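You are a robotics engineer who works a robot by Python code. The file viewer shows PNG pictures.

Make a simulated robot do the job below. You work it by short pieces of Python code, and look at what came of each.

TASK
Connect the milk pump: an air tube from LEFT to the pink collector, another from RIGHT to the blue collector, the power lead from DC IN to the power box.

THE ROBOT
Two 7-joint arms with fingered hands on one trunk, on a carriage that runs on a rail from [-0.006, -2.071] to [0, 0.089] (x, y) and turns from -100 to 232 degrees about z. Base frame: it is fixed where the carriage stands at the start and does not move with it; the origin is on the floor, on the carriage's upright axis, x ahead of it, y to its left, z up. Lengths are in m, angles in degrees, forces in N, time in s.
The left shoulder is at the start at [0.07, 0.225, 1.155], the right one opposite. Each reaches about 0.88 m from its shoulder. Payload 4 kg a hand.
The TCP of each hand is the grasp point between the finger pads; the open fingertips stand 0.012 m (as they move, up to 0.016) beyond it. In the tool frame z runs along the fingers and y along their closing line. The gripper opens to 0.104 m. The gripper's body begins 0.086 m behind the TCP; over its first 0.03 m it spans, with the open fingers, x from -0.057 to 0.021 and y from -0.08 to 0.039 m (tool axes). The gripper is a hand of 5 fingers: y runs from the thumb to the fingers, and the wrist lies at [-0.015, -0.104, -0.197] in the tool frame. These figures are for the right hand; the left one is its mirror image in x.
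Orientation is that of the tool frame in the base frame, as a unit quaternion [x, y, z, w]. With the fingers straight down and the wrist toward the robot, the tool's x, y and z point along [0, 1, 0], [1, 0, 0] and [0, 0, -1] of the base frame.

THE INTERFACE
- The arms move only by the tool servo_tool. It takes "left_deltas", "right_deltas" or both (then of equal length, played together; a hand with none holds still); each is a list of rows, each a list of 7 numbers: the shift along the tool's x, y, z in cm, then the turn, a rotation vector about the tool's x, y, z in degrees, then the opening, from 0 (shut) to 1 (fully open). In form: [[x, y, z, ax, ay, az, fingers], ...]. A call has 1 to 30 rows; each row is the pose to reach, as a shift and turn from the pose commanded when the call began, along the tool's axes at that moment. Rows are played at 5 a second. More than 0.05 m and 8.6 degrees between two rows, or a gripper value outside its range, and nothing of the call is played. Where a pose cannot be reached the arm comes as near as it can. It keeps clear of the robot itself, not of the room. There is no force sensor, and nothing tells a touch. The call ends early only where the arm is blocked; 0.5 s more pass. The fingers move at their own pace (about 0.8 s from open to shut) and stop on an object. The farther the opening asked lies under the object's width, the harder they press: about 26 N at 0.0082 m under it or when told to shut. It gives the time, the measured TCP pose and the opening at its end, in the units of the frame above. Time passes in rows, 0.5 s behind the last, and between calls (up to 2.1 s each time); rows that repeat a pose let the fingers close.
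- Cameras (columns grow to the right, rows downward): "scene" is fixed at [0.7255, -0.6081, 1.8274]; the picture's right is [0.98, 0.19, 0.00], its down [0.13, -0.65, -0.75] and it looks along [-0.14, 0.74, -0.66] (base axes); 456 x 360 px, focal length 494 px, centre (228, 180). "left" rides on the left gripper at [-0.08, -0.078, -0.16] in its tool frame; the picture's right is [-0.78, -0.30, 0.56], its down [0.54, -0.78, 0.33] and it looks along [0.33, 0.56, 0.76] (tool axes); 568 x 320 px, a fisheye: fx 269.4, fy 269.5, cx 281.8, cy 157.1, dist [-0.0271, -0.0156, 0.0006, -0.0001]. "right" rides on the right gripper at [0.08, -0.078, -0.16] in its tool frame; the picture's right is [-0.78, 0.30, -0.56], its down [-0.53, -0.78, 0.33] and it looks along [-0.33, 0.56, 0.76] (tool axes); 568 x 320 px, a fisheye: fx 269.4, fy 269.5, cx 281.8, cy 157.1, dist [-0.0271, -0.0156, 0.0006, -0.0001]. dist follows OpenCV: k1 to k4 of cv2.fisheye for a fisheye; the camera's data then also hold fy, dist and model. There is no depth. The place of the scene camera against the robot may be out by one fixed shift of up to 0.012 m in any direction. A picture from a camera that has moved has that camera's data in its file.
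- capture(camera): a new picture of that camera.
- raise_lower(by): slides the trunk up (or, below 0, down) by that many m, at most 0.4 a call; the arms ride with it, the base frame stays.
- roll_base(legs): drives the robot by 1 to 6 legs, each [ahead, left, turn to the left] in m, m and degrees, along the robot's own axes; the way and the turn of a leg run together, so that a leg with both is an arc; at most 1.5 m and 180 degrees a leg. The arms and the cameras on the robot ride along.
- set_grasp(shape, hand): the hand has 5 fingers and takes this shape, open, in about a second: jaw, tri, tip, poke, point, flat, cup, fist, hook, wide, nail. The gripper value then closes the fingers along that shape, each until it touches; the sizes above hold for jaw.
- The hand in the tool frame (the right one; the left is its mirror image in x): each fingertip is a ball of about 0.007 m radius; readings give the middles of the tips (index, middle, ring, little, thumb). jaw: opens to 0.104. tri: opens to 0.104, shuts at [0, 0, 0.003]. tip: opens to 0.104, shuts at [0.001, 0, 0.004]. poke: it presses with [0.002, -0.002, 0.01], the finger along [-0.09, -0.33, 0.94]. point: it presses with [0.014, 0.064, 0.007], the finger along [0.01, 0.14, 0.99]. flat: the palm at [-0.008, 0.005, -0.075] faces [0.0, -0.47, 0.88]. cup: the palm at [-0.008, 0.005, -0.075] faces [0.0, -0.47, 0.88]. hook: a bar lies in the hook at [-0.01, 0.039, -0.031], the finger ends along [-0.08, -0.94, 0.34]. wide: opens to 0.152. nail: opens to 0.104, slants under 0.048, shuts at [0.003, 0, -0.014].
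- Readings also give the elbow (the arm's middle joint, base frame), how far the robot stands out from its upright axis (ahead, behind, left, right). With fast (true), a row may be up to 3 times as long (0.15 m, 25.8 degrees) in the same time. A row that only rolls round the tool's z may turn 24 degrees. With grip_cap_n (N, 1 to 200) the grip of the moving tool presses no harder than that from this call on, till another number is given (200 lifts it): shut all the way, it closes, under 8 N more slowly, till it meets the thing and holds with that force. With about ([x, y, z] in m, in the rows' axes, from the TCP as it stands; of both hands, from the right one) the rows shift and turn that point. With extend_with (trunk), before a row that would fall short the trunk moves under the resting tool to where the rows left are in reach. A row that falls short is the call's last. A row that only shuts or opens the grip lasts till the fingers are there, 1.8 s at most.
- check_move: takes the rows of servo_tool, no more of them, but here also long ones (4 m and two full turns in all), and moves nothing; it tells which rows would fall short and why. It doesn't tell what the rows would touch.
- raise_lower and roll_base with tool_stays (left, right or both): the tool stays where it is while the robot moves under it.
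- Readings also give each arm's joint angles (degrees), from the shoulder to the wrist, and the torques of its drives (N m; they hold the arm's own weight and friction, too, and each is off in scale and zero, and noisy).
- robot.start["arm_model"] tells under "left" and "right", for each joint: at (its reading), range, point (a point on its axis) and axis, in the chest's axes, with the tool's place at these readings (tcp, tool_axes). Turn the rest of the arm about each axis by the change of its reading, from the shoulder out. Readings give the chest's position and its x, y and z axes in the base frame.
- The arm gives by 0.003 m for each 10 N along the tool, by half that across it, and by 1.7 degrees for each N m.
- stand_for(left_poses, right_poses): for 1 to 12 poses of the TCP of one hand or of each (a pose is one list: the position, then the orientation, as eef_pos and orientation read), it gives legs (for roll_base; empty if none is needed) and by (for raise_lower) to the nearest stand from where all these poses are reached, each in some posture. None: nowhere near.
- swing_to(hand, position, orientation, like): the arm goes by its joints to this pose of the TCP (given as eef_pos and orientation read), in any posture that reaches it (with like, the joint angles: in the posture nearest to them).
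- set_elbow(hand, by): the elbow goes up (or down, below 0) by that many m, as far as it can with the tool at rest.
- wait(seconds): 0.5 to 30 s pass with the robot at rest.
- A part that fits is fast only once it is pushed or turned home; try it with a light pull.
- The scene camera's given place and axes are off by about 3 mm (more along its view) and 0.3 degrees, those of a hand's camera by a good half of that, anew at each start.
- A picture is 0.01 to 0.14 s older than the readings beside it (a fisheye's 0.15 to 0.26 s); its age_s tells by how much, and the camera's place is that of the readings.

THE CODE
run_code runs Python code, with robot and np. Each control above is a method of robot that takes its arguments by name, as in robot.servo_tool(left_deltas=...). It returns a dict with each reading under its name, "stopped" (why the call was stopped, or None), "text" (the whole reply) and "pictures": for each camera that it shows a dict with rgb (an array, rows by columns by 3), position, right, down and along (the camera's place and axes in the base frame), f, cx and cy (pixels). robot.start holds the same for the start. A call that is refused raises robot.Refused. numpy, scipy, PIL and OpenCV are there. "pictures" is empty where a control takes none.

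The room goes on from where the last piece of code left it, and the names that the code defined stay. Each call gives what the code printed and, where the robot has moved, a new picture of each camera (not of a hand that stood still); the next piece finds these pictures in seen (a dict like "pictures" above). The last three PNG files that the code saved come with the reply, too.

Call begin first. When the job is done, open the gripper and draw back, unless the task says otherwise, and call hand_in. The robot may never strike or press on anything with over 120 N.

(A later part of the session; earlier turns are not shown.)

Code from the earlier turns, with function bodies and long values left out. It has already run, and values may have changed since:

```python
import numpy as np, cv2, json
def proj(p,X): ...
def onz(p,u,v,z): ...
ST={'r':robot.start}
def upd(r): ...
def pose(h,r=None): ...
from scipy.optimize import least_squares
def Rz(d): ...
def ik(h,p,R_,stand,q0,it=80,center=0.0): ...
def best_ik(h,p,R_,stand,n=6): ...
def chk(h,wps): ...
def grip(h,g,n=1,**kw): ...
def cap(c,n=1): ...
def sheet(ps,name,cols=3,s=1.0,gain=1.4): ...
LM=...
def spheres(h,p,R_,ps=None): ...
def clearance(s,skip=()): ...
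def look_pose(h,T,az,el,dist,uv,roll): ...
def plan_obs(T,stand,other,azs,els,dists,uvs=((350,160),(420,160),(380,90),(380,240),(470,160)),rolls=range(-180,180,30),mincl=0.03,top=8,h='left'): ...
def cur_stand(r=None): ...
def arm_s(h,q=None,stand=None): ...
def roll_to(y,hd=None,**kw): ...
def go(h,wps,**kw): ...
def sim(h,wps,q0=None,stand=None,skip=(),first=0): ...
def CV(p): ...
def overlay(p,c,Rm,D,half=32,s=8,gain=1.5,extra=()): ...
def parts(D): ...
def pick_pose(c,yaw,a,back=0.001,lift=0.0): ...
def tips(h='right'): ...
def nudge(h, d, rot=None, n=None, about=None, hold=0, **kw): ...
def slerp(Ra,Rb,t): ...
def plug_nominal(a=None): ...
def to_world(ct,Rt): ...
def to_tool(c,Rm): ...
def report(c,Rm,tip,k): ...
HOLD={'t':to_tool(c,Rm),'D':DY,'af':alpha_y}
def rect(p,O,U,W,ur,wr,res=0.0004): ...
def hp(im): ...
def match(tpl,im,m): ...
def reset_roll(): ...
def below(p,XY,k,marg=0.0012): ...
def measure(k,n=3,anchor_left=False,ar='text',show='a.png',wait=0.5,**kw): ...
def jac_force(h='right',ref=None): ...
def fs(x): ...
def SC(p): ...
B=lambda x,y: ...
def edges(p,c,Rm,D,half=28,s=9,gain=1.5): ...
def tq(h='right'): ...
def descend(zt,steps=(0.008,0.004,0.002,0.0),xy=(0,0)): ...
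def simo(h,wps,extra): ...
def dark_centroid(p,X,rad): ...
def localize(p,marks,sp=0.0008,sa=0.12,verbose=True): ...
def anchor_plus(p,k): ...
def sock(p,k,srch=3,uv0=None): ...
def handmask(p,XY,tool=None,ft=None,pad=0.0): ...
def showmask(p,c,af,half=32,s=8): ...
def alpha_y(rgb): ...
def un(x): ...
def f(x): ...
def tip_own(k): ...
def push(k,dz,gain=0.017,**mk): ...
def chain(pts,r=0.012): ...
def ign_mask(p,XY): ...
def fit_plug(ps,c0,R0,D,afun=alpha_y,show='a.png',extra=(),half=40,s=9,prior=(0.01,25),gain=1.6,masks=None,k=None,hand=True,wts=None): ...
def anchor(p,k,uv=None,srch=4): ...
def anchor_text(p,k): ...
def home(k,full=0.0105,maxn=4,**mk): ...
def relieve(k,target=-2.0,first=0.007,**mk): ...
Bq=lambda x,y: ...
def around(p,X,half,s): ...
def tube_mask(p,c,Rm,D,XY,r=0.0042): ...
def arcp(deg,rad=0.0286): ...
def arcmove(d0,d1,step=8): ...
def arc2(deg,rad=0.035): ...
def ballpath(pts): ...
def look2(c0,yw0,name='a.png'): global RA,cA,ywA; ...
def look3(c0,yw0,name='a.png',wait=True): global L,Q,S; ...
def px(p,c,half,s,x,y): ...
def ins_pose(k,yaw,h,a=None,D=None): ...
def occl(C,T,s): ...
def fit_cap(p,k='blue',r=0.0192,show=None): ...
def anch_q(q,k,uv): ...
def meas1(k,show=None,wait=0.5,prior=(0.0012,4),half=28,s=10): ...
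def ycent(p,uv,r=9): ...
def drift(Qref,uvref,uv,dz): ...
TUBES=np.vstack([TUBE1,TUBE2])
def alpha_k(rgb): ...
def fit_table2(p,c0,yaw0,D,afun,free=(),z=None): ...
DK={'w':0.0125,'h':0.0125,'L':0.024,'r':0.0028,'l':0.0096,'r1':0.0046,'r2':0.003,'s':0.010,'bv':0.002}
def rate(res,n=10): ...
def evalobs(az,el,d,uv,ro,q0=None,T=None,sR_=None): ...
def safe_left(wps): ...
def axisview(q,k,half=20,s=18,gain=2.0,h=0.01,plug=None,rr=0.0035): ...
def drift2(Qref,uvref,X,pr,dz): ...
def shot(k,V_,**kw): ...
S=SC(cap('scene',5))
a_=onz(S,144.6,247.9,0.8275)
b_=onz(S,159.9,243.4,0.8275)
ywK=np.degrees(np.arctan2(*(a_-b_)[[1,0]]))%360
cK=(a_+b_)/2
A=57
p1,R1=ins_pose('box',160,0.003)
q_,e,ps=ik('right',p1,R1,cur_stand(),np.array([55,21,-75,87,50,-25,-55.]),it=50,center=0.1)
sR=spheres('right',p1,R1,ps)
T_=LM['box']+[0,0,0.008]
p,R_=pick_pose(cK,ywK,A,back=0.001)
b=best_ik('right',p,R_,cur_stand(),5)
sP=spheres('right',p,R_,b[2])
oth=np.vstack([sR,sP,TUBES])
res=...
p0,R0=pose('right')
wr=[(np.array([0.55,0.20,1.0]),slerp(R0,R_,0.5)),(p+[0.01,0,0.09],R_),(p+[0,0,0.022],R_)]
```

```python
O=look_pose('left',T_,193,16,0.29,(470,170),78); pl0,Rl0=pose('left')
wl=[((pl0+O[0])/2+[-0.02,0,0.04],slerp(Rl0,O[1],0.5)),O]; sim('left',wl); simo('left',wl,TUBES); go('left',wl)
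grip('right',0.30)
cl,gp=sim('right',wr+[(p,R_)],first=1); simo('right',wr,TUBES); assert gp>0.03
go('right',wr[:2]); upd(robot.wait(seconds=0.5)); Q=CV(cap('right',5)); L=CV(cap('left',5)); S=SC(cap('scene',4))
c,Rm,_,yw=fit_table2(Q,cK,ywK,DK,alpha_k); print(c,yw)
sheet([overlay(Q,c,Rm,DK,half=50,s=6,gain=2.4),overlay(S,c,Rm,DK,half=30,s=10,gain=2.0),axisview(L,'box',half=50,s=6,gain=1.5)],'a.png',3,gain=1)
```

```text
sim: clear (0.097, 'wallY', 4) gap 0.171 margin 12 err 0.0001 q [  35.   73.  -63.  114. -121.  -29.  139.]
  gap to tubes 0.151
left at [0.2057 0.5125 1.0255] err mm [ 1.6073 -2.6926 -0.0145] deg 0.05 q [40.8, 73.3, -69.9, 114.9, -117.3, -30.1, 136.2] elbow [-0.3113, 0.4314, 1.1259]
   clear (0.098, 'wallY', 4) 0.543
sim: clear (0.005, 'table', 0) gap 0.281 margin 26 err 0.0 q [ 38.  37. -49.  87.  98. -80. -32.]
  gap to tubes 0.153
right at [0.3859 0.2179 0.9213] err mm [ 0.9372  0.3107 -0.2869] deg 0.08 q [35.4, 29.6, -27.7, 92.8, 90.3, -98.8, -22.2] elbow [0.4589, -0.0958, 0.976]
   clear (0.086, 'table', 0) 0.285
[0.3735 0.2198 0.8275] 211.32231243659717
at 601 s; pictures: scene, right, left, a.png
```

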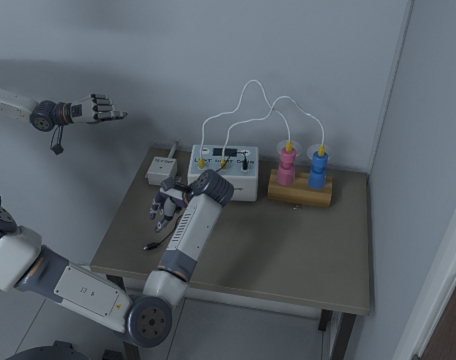

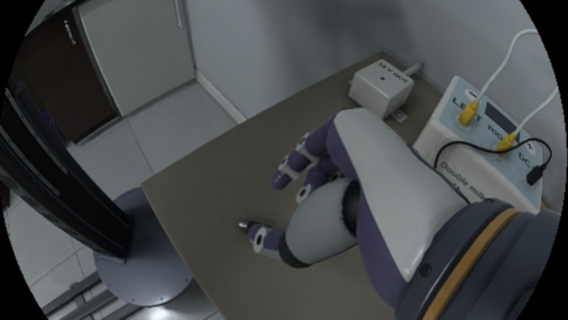

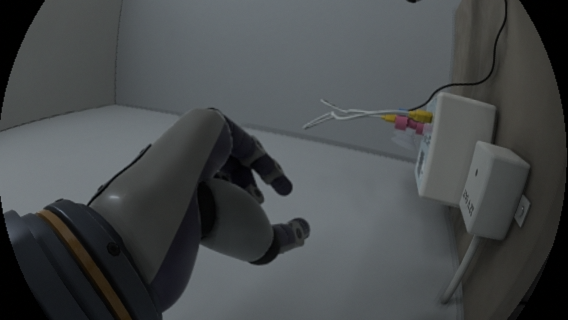

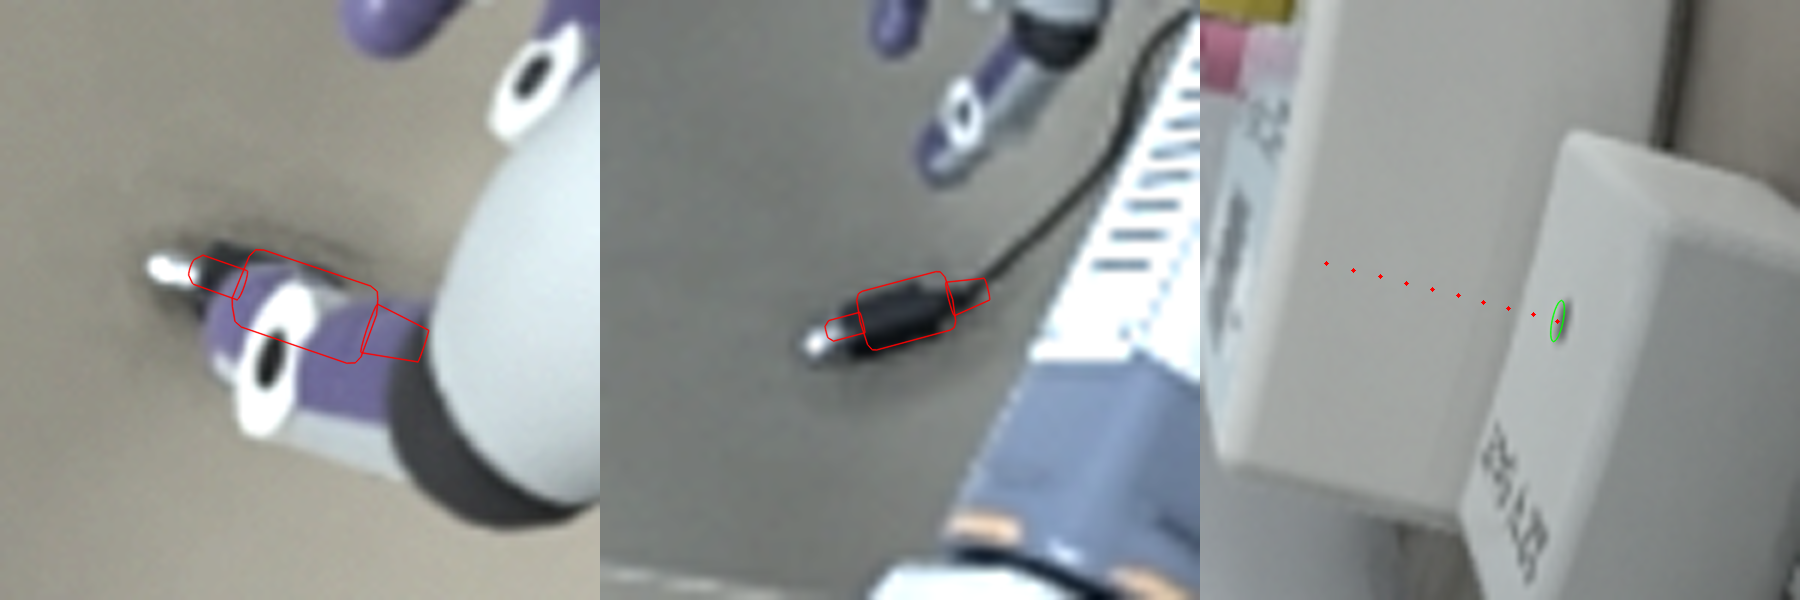

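```python
R0=pose('right')[1]
nudge('right',-R0[:,1]*0.012+R0[:,0]*0+np.array([0,0,-0.035])-Rz(211)[:,0]*0.0,n=6); upd(robot.wait(seconds=0.5)); Q=CV(cap('right',5))
c,Rm,_,yw=fit_table2(Q,np.array([0.369,0.2155,0.8275]),211,DK,alpha_k); print(c,yw)
sheet([overlay(Q,c,Rm,DK,half=60,s=7,gain=2.4)],'a.png',1,gain=1)
```

```text
[0.3661 0.2154 0.8275] 214.88178188131522
at 603 s; pictures: scene, right, a.png
```

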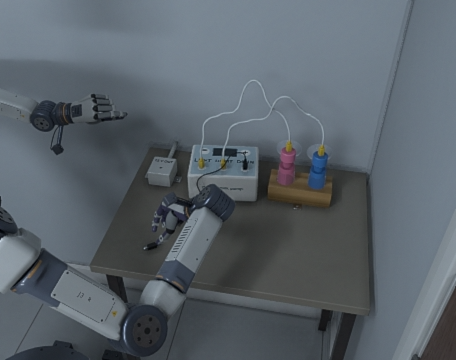

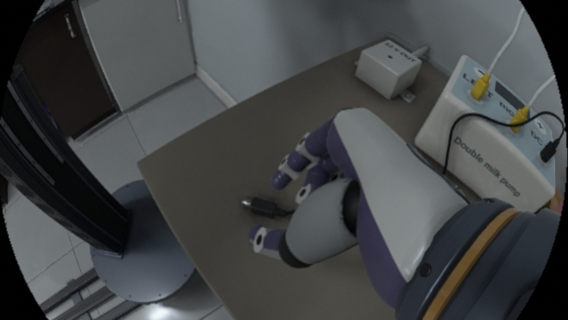

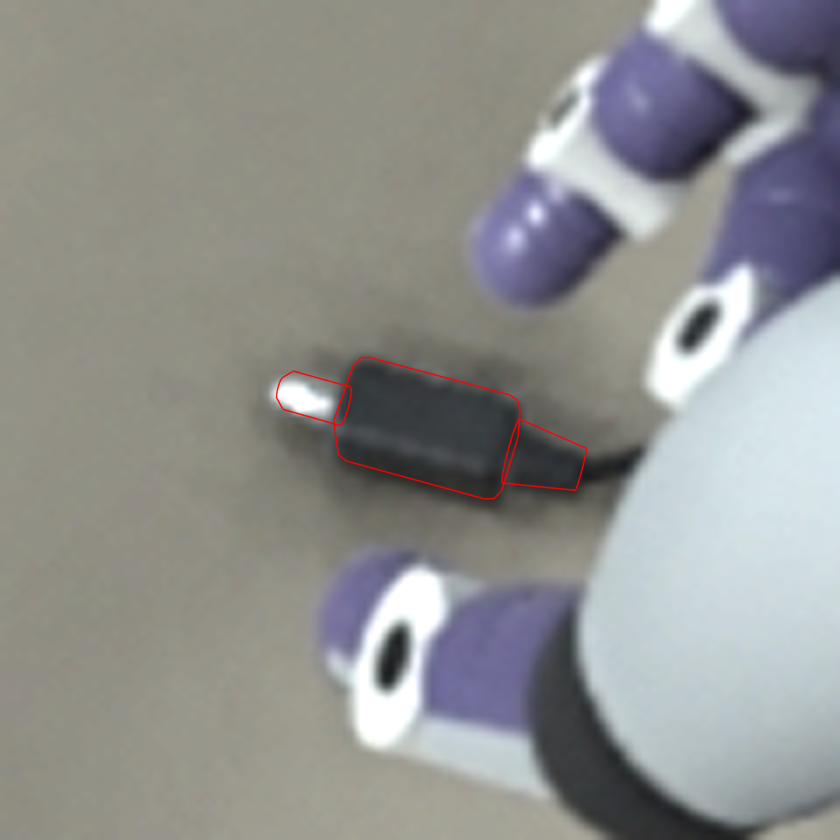

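```python
cK,ywK=c,yw
p,R_=pick_pose(cK,ywK,A,back=0.001)
sim('right',[(p+[0,0,0.02],R_),(p,R_)],first=1); go('right',[(p+[0,0,0.02],R_)]); nudge('right',[0,0,-0.013])
upd(robot.wait(seconds=0.5)); Q=CV(cap('right',5))
c,Rm,_,yw=fit_table2(Q,cK,ywK,DK,alpha_k); T=tips(); mid=(T[0]+T[4])/2; print(c,yw,'mid',mid,'off',((c-mid)@Rz(yw))*1000)
sheet([overlay(Q,c,Rm,DK,half=60,s=7,gain=2.4,extra=[T[0],T[4],mid])],'a.png',1,gain=1)
```

```text
sim: clear (0.005, 'table', 0) gap 0.293 margin 21 err 0.0 q [ 34.  32. -41.  87.  92. -86. -32.]
right at [0.3664 0.2158 0.8536] err mm [-2.1981 -1.3762  2.0131] deg 0.33 q [30.3, 27.8, -31.0, 89.3, 86.2, -94.5, -29.9] elbow [0.44, -0.1052, 0.9546]
   clear (0.017, 'table', 0) 0.292
[0.3669 0.2141 0.8275] 214.48436932403695 mid [0.3666 0.2169 0.8368] off [ 1.279   2.5382 -9.3971]
at 605 s; pictures: scene, right, a.png
```

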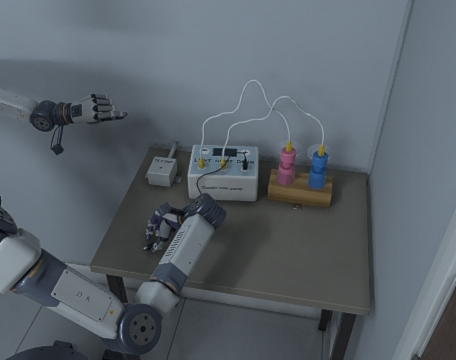

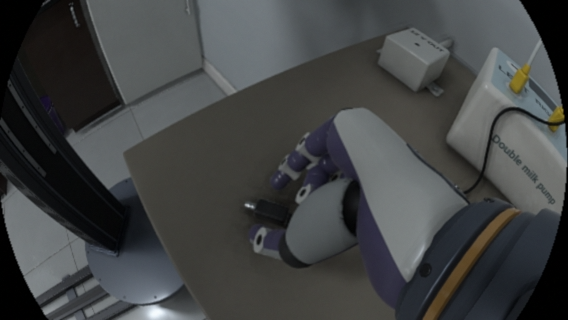

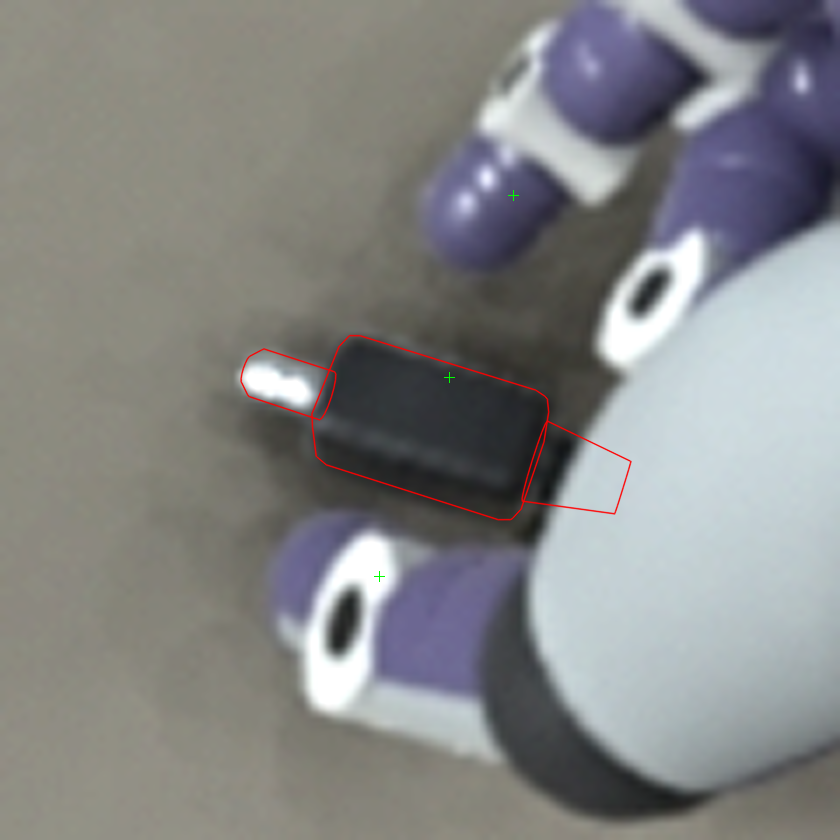

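```python
print(ST['r']['right_fingertips'])
nudge('right',Rz(yw)@np.array([-0.001,0.002,-0.003])); ref=tq()
for i in range(8):
    nudge('right',[0,0,-0.0012]); F=jac_force(ref=ref); T=tips(); print(pose('right')[0],T[0][2].round(4),T[4][2].round(4),F)
    if F[2]>2.5 and T[0][2]<0.8315: break
upd(robot.wait(seconds=0.5)); Q=CV(cap('right',5))
c,Rm,_,yw=fit_table2(Q,cK,ywK,DK,alpha_k); T=tips(); mid=(T[0]+T[4])/2; print(c,yw,'mid',mid,'off',((c-mid)@Rz(yw))*1000)
sheet([overlay(Q,c,Rm,DK,half=60,s=7,gain=2.4,extra=[T[0],T[4],mid])],'a.png',1,gain=1)
```

```text
[[-0.0004, 0.0235, 0.0043], [-0.0091, -0.0046, -0.0468], [-0.0243, -0.007, -0.0547], [-0.0355, -0.0095, -0.0608], [0.0, -0.0238, 0.0032]]
[0.3706 0.2165 0.8361] 0.8323 0.8334 [-0.8 -0.6 -0.2]
[0.3721 0.2163 0.8339] 0.8301 0.8312 [ 0.2 -0.4  0.1]
[0.3714 0.2164 0.8333] 0.8295 0.8306 [ 0.9 -0.1  1.8]
[0.3706 0.2173 0.8328] 0.8287 0.8301 [0.8 0.5 2.7]
[0.3668 0.215  0.8275] 215.8311264354565 mid [0.3694 0.216  0.8295] off [ 2.691  -0.757  -2.0709]
at 609 s; pictures: scene, right, a.png
```

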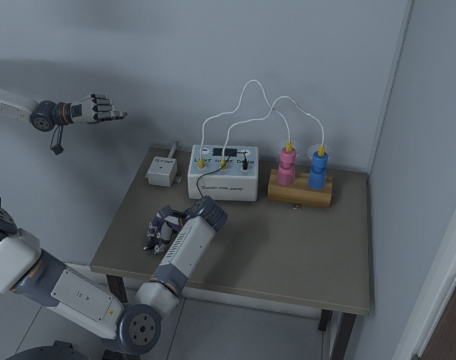

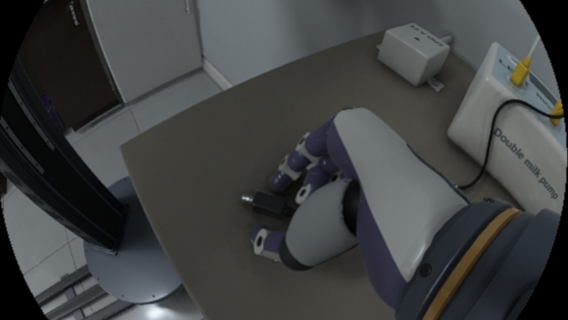

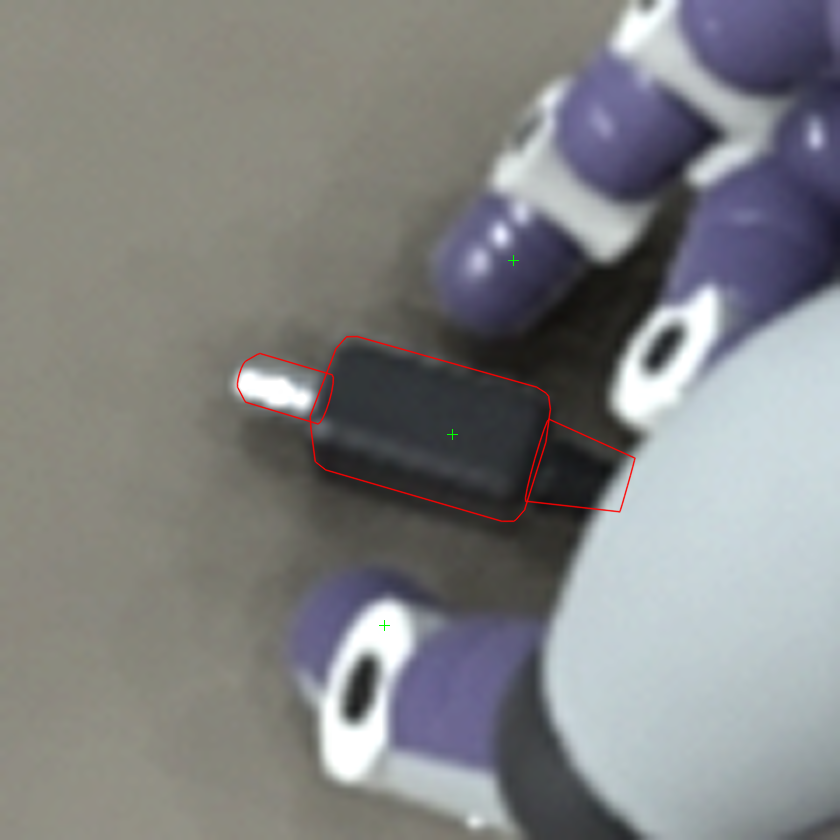

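```python
nudge('right',[0,0,-0.0008]); print(jac_force(ref=ref))
grip('right',0.17); r=grip('right',0.0,2,grip_cap_n=20); print(r['right_width'],r['right_fingertips'][0],r['right_fingertips'][4],jac_force(ref=ref))
r=nudge('right',[0,0.003,0.025]); print(r['right_width'],r['right_fingertips'][0],r['right_fingertips'][4])
upd(robot.wait(seconds=0.5)); Q=CV(cap('right',5))
c,Rm=to_world(*HOLD['t']); T=tips()
sheet([overlay(Q,c,Rm,DK,half=60,s=7,gain=2.4,extra=[T[0],T[4]])],'a.png',1,gain=1)
p1,R1=ins_pose('box',160,0.010); p0,R0=pose('right')
wr=[(np.array([0.375,0.25,0.92]),R0),(np.array([0.35,0.34,0.96]),slerp(R0,R1,0.6)),(p1+[0.0,-0.05,0.03],R1),(p1+[0,0,0.006],R1)]
sim('right',wr,first=1); simo('right',wr,TUBES); print(chk('right',wr)[:100])
```

```text
[ 1.8 -0.   4.8]
0.0138 [0.0038, 0.011, 0.0035] [0.0011, -0.0125, 0.0024] [ 0.3 -1.2  3.4]
0.0112 [0.0003, 0.0117, 0.0039] [0.0016, -0.0127, 0.0033]
sim: clear (0.043, 'pbox', 0) gap 0.07 margin 21 err 0.0 q [ 47.  18. -63.  91.  55. -35. -75.]
  gap to tubes 0.094
every row is in reach
right fingertips at the last pose, as now bent (base frame): [[0.307, 0.491, 0
at 613 s; pictures: scene, right, a.png
```

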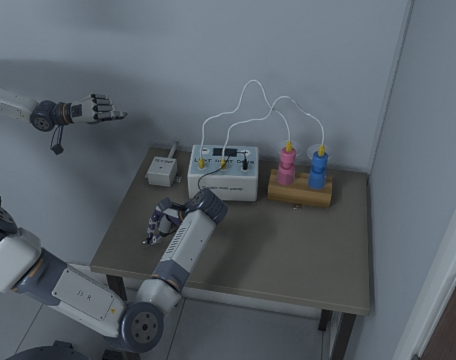

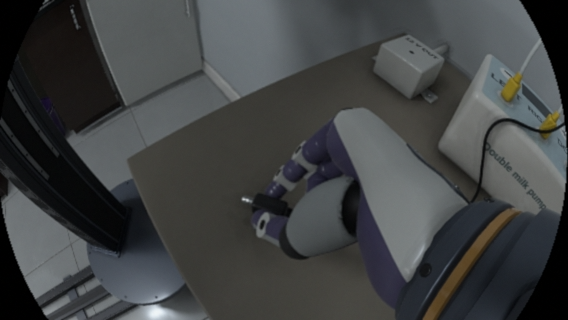

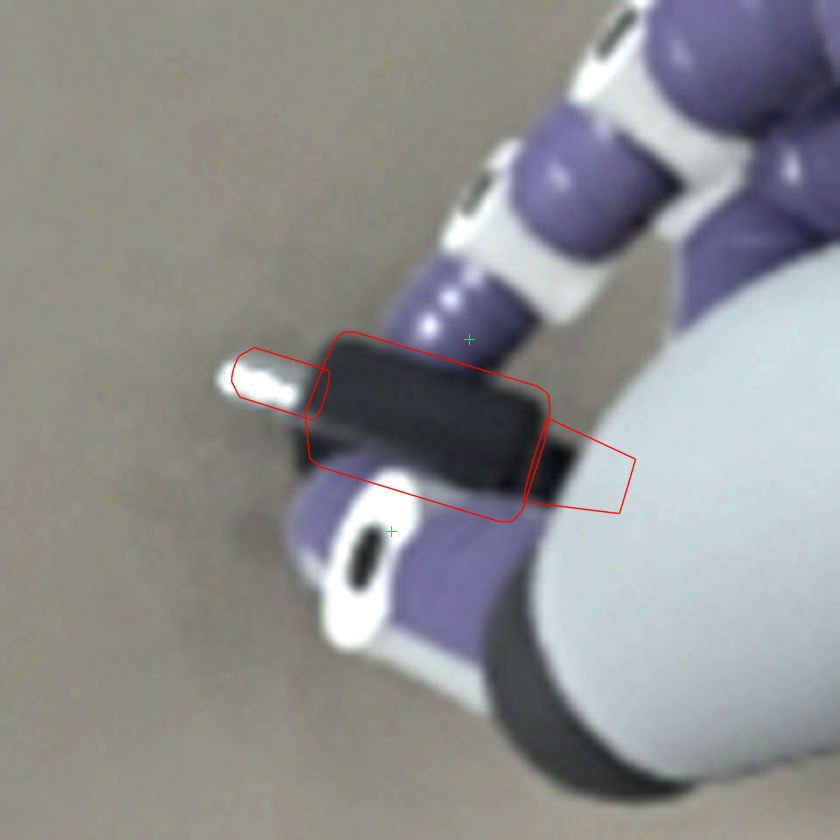

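```python
ct,Rt=plug_nominal(A); HOLD['t']=(ct+Rt[:,0]*0.001+[0,-0.0005,0],Rt)
r=go('right',wr[:3]); print(r['right_width'],r['right_fingertips'][0],r['right_fingertips'][4])
upd(robot.wait(seconds=0.5)); Q=CV(cap('right',3)); S=SC(cap('scene',3)); L=CV(cap('left',3))
c,Rm=to_world(*HOLD['t'])
sheet([overlay(Q,c,Rm,DK,half=100,s=3),overlay(L,c,Rm,DK,half=100,s=3),overlay(S,c+[0.1,0,-0.05],None,DK,half=75,s=4)],'a.png',3,gain=1)
```

```text
right at [0.3148 0.4351 0.9359] err mm [-1.7926  1.2027  1.7737] deg 0.39 q [33.3, 17.3, -45.6, 103.9, 49.5, -49.7, -80.6] elbow [0.4102, -0.046, 0.9452]
   clear (0.056, 'pbox', 0) 0.085
0.011 [0.0003, 0.0117, 0.0039] [0.0016, -0.0127, 0.0033]
at 619 s; pictures: scene, right, a.png
```

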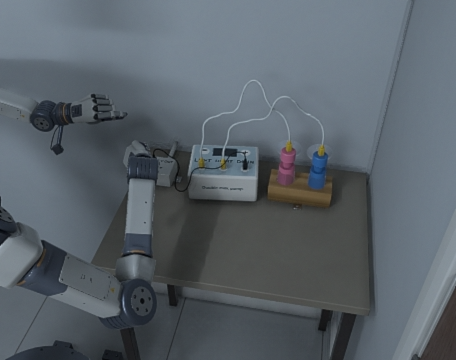

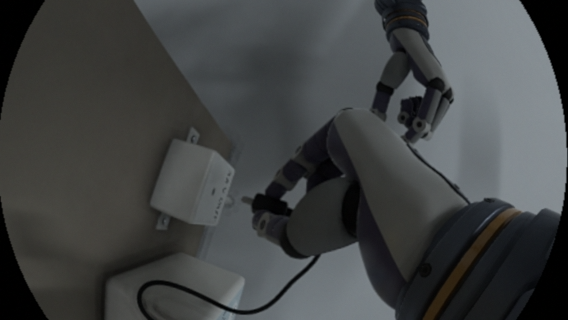

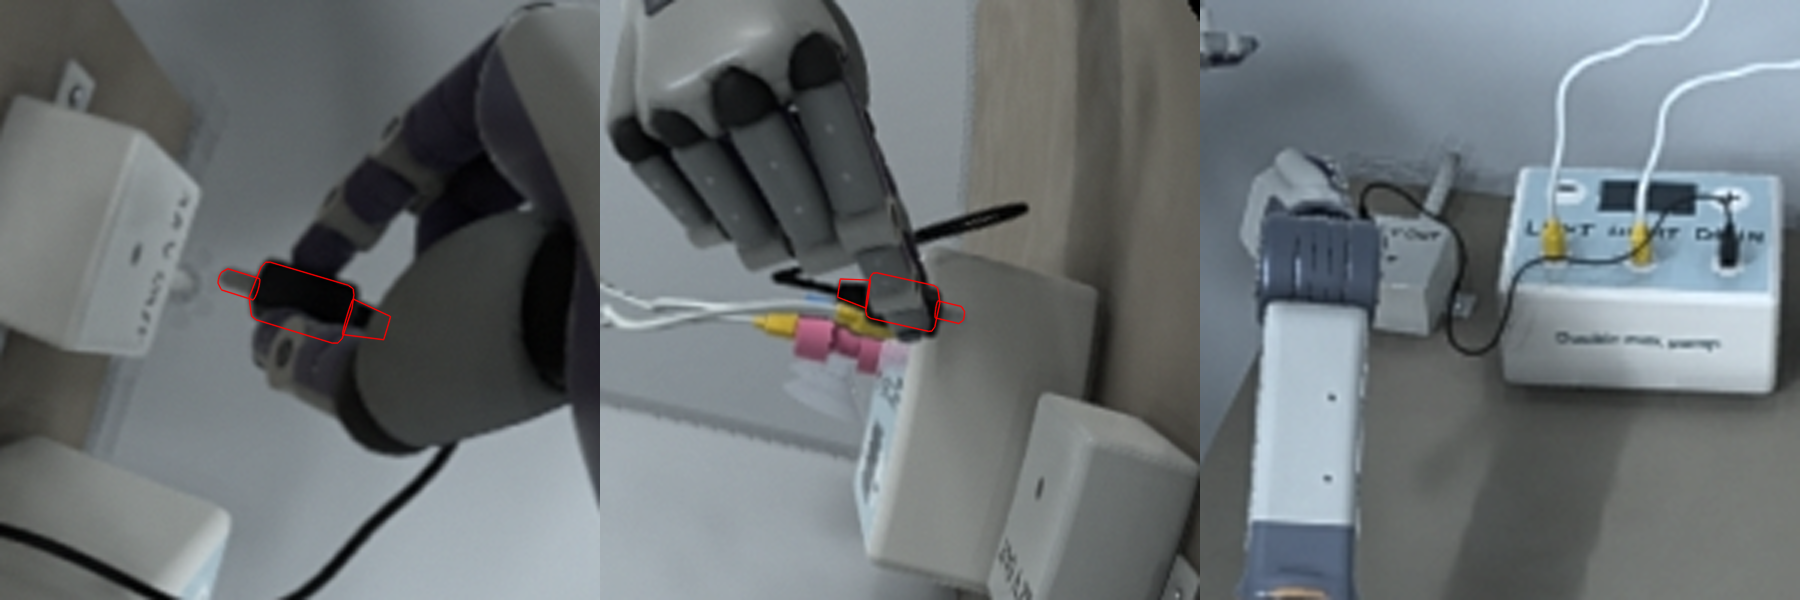

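```python
p1,R1=ins_pose('box',160,0.010)
r=go('right',[(p1+[0,0,0.006],R1)]); nudge('right',[0,0,-0.009]); print(r['right_width'],r['right_fingertips'][0],r['right_fingertips'][4])
upd(robot.wait(seconds=0.5)); pr=cap('right',6); pl=cap('left',6)
VL=anchor(pl,'box',srch=2); VR=anchor(pr,'box',srch=2)
c,Rm=to_world(*HOLD['t'])
sheet([axisview(VL,'box',half=30,s=13,h=0.018,plug=(c,Rm),gain=2.2),axisview(VR,'box',half=39,s=10,h=0.018,plug=(c,Rm),gain=2.4)],'a.png',2,gain=1)
```

```text
right at [0.3159 0.483  0.9076] err mm [-0.2227 -1.0684 -3.5263] deg 0.27 q [37.2, 11.8, -48.2, 90.2, 53.3, -44.5, -87.5] elbow [0.3984, -0.0094, 0.9546]
   clear (0.021, 'pbox', 0) 0.072
0.0103 [0.0003, 0.0117, 0.0039] [0.0012, -0.0135, 0.0034]
  anchor left box [476.3  172.17] shift mm [0.35 0.24 1.25]
  anchor right box [234.37 193.73] shift mm [ 1.43 -0.26 -1.3 ]
at 621 s; pictures: scene, right, a.png
```

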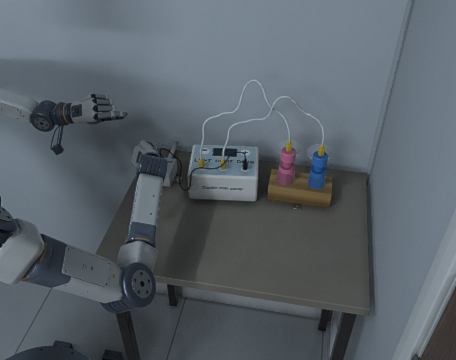

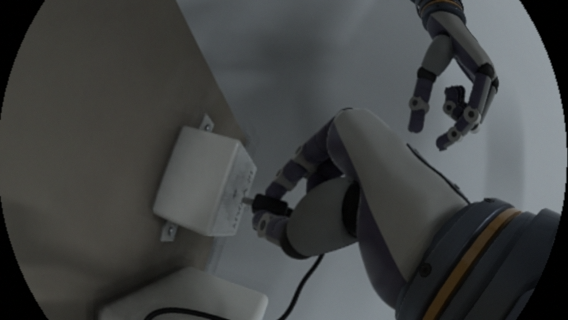

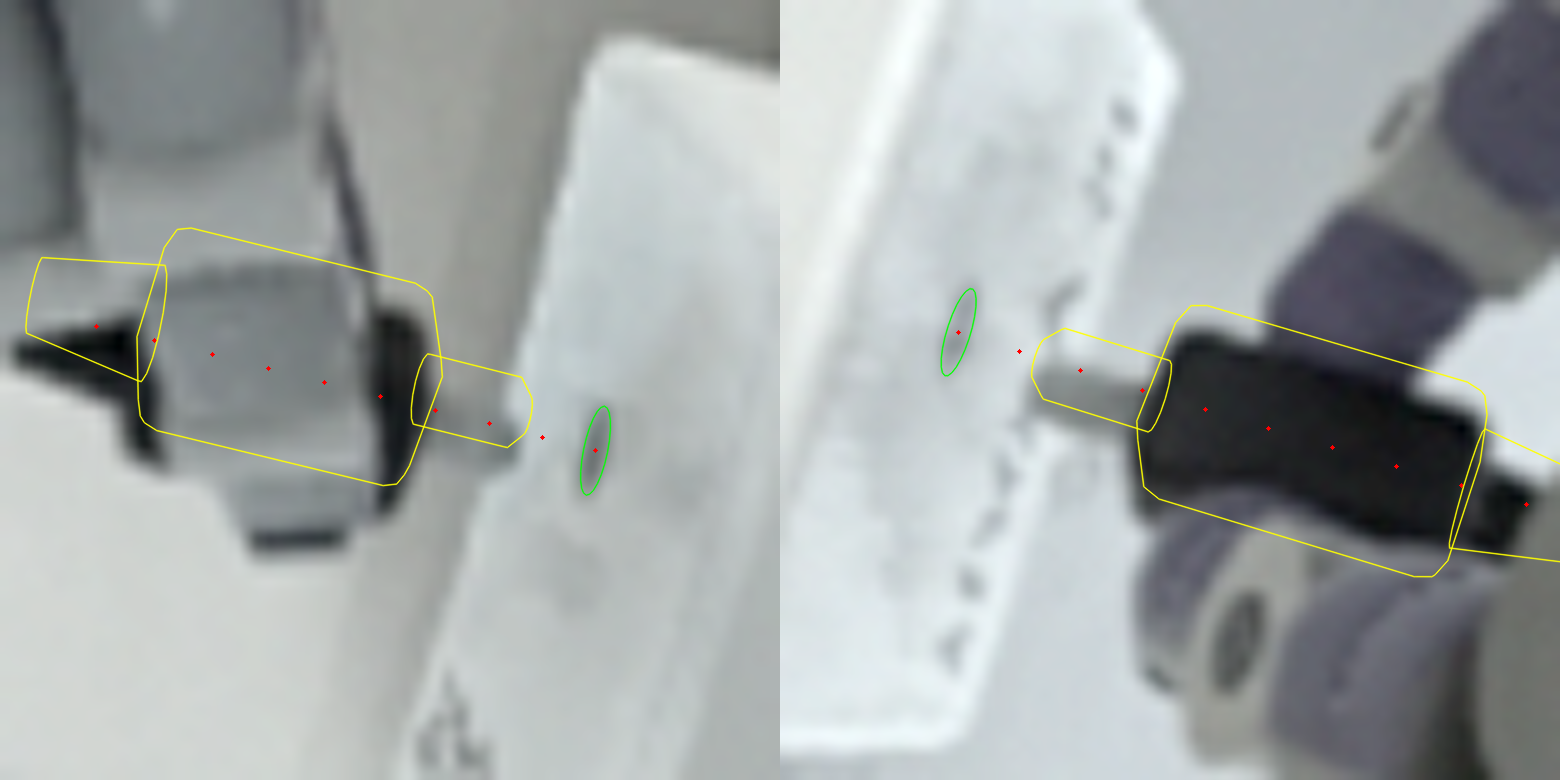

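```python
def shiftfit(c,obs):
    so=least_squares(lambda x:np.concatenate([proj(q,c+x/1000)-proj(q,c)-np.array(d) for q,d in obs]),np.zeros(3)); print(so.x.round(2),so.fun.round(2)); return c+so.x/1000
c2=shiftfit(c,[(VL,(-15/13,30/13)),(VR,(-3/10,25/10))]); tip=c2+Rm[:,0]*(DK['L']/2+DK['l']); report(c2,Rm,tip,'box')
sheet([axisview(VL,'box',half=30,s=13,h=0.018,plug=(c2,Rm),gain=2.2),axisview(VR,'box',half=39,s=10,h=0.018,plug=(c2,Rm),gain=2.4)],'a.png',2,gain=1)
```

```text
[1.7  2.96 0.05] [0.17 0.02 0.1  0.05]
tip - socket mm [1.87 1.66 7.02] lean x,y deg [ 0.  -0.1] | in tool [ 0.3 -1.1  7.4] [0.839 0.    0.545]
at 621 s; pictures: a.png
```

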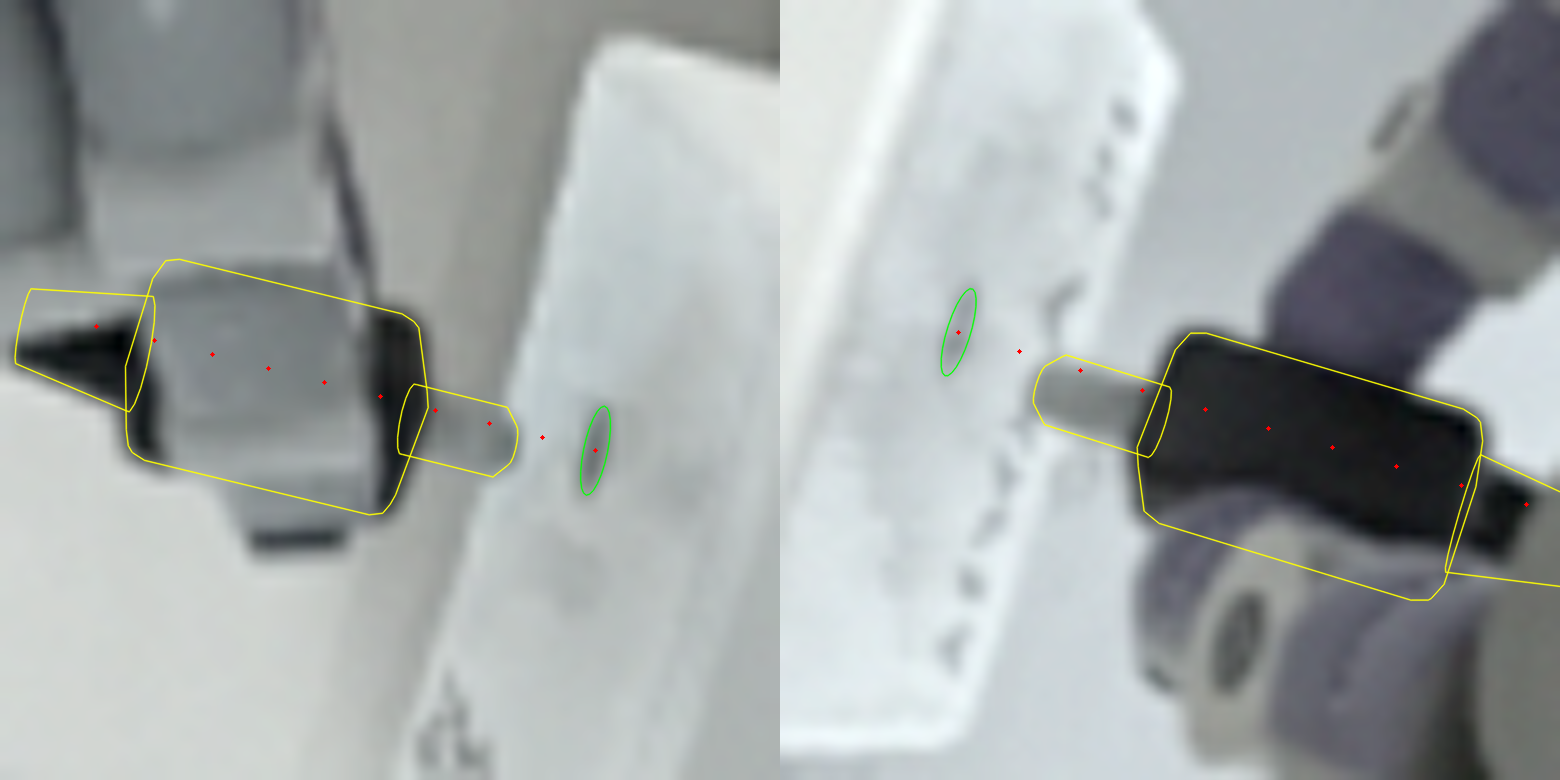

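```python
HOLD['t']=to_tool(c2,Rm)
nudge('right',[-0.0018,-0.0018,-0.0042],n=3,hold=1)
upd(robot.wait(seconds=0.5)); pr=cap('right',8); pl=cap('left',6)
VL=dict(VL,rgb=pl['rgb']); VR=anchor(pr,'box',srch=2)
cI=LM['box']+[0,0,0.0028+DK['L']/2+DK['l']]
sheet([axisview(VL,'box',half=22,s=18,h=0.010,plug=(cI,Rm),gain=2.2),axisview(VR,'box',half=33,s=12,h=0.012,plug=(cI,Rm),gain=2.4)],'a.png',2,gain=1)
```

```text
anchor right box [238.95 196.17] shift mm [ 0.36 -0.13 -0.63]
at 623 s; pictures: scene, right, a.png
```

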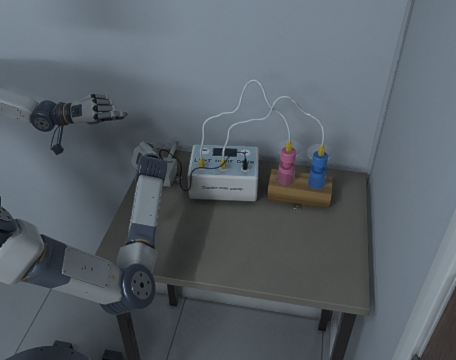

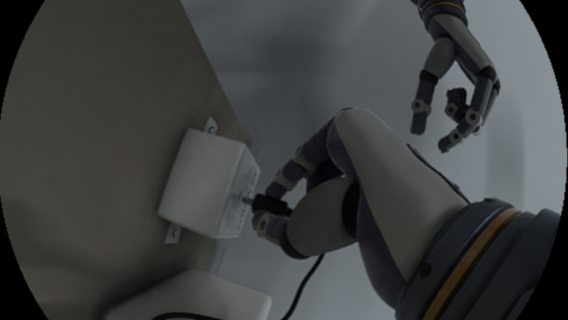

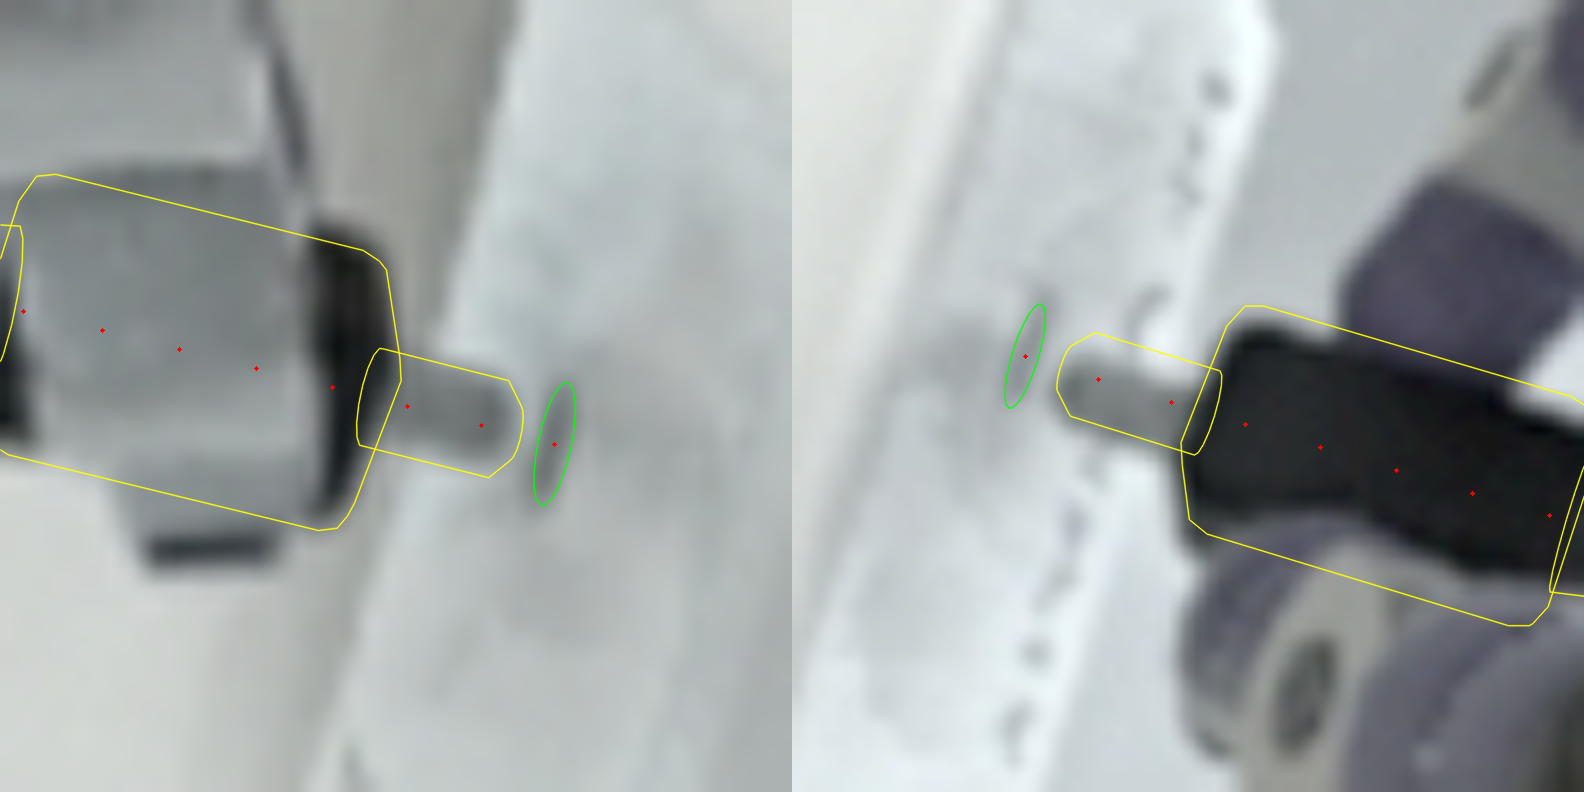

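```python
c2=shiftfit(cI,[(VL,(-2/18,-14/18)),(VR,(-5/12,17/12))]); e=c2-cI
TQ0=tq()
nudge('right',[-e[0],-e[1],-0.0008],n=3,hold=1)
upd(robot.wait(seconds=0.5)); pr=cap('right',8); pl=cap('left',6)
VL=dict(VL,rgb=pl['rgb'])
def reanch(Vprev,p,box):
    q=CV(p); a=Vprev['rgb'].astype(np.float32).mean(2); b=q['rgb'].astype(np.float32).mean(2); x0,y0,x1,y1=box
    hpf=lambda g:cv2.GaussianBlur(g,(0,0),0.8)-cv2.GaussianBlur(g,(0,0),3)
    up=lambda g:cv2.resize(g,None,fx=5,fy=5,interpolation=cv2.INTER_CUBIC); m=10
    r=cv2.matchTemplate(up(hpf(b)[y0-m:y1+m,x0-m:x1+m]),up(hpf(a)[y0:y1,x0:x1]),cv2.TM_CCOEFF_NORMED); j,i=np.unravel_index(r.argmax(),r.shape); d=np.array([i,j])/5-m
    print('  image shift',d,round(float(r.max()),2)); return anch_q(q,'box',proj(Vprev,LM['box'])+d)
VR0=VR; VR=reanch(VR0,pr,(205,140,238,240))
cI=LM['box']+[0,0,0.002+DK['L']/2+DK['l']]
sheet([axisview(VL,'box',half=22,s=18,h=0.010,plug=(cI,Rm),gain=2.2),axisview(VR,'box',half=33,s=12,h=0.012,plug=(cI,Rm),gain=2.4)],'a.png',2,gain=1)
```

```text
[ 1.15 -0.48  0.07] [-0. -0. -0. -0.]
  image shift [1.4 2.4] 0.88
  shift [ 1.8 -0.3 -1.5]
at 624 s; pictures: scene, a.png
```

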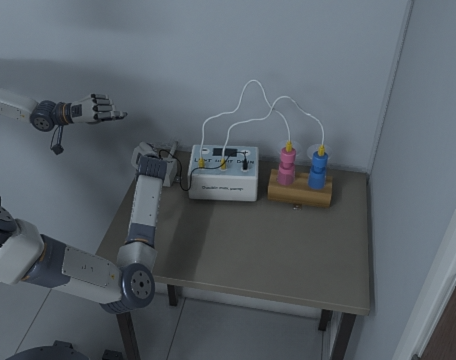

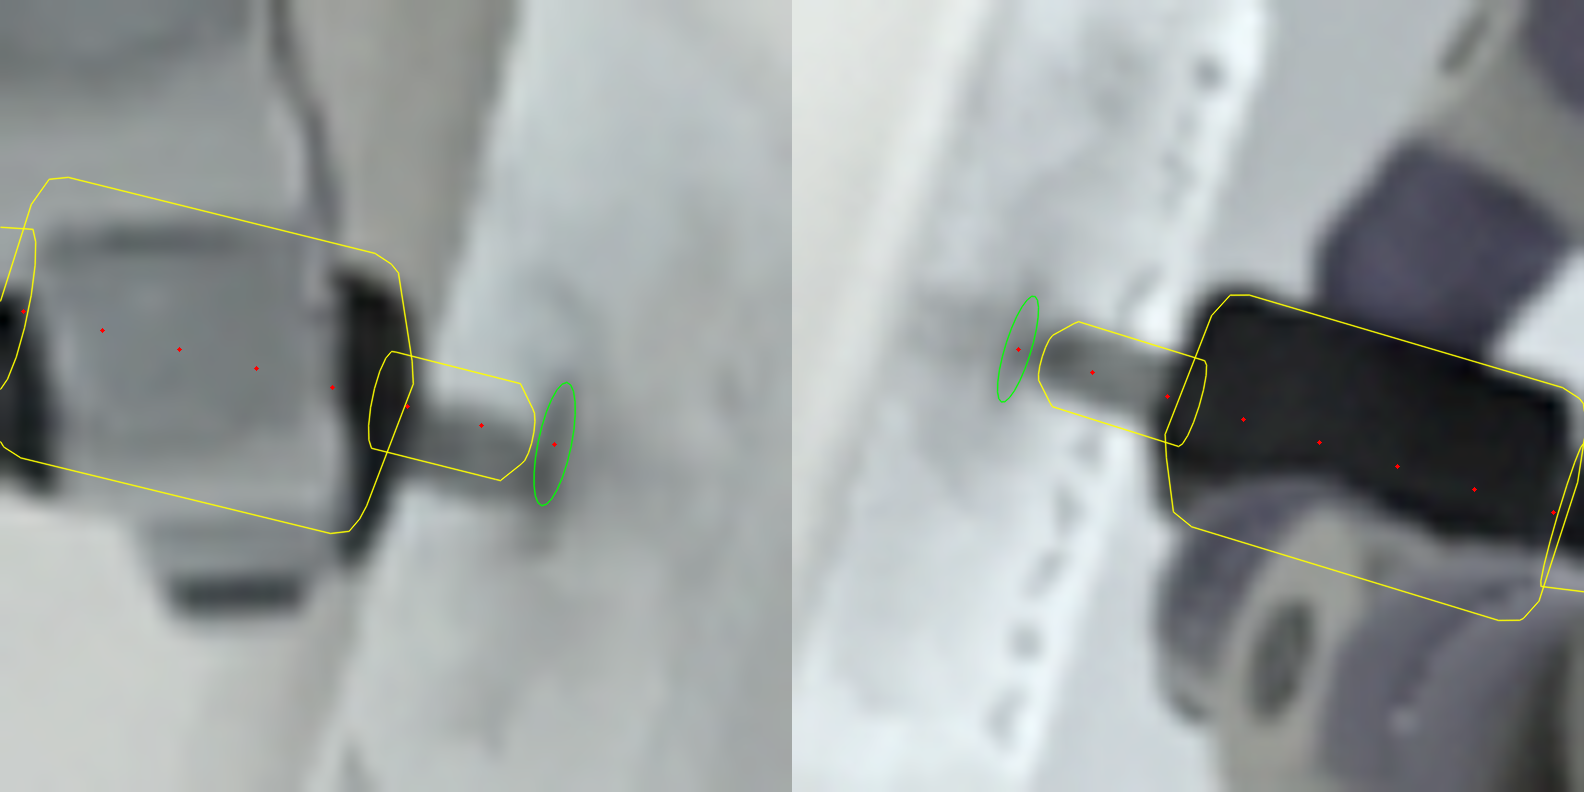

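```python
c2=shiftfit(cI,[(VL,(8/18,33/18)),(VR,(-10/12,-7/12))]); e=c2-cI
def look_box(h):
    global VL,VR,cI
    upd(robot.wait(seconds=0.5)); pr=cap('right',8); pl=cap('left',6)
    VL=dict(VL,rgb=pl['rgb']); VR=reanch(VR0,pr,(205,140,238,240))
    cI=LM['box']+[0,0,h+DK['L']/2+DK['l']]; print('F',jac_force(ref=TQ0),ST['r']['right_width'],pose('right')[0])
    return np.hstack([axisview(VL,'box',half=22,s=18,h=0.010,plug=(cI,Rm),gain=2.2),axisview(VR,'box',half=33,s=12,h=0.012,plug=(cI,Rm),gain=2.4)])
nudge('right',[-e[0]*0.6,-e[1]*0.55,0],n=3,hold=1)
sheet([look_box(0.0015)],'a.png',1,gain=1)
```

```text
[-0.33  1.63 -0.93] [-0.01 -0.   -0.   -0.  ]
  image shift [2.  2.2] 0.89
  shift [-0.5  0.3  1.5]
F [ 0.8 -0.2 -0.4] 0.0108 [0.3131 0.4827 0.8958]
at 625 s; pictures: scene, a.png
```

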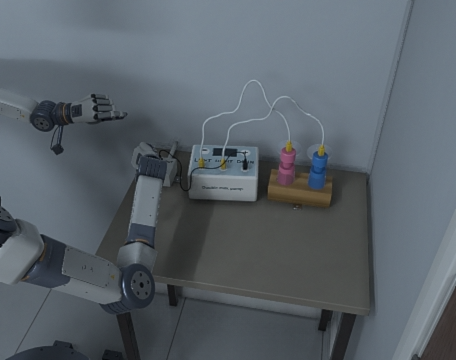

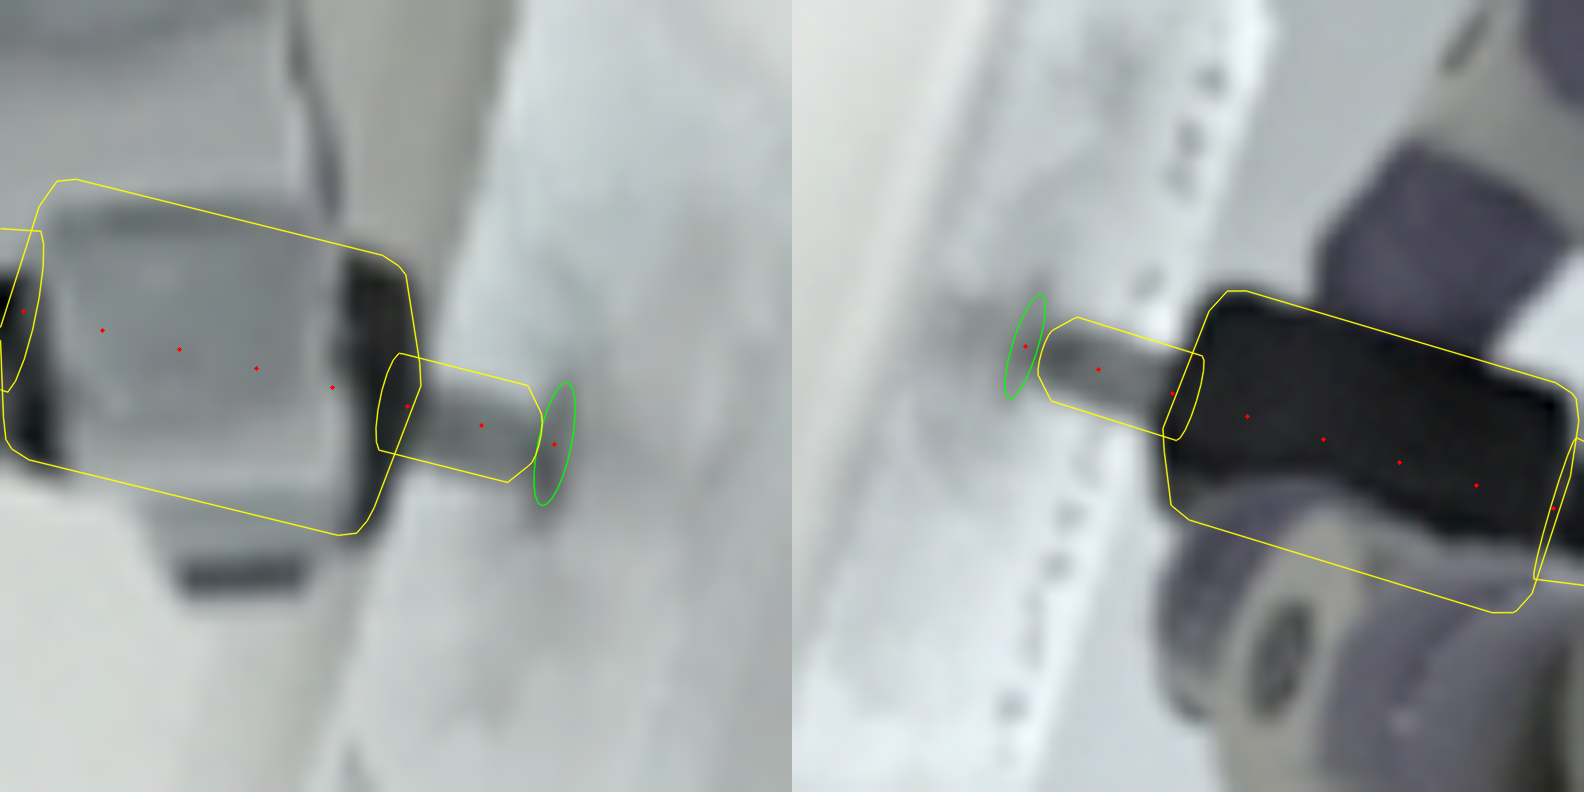

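```python
nudge('right',[0,-0.0004,-0.002],n=3); a=look_box(-0.001)
nudge('right',[0,0,-0.002],n=3); b=look_box(-0.003)
sheet([a,b],'a.png',1,s=0.8,gain=1)
```

```text
image shift [3.8 2.6] 0.82
  shift [ 0.4 -0.2 -0.9]
F [-0.7  3.5 -1.1] 0.0103 [0.3148 0.4797 0.8942]
  image shift [5.4 3.6] 0.8
  shift [0.9 0.2 0.9]
F [-0.1  3.8 -1. ] 0.0103 [0.3144 0.4808 0.8934]
at 628 s; pictures: scene, a.png
```

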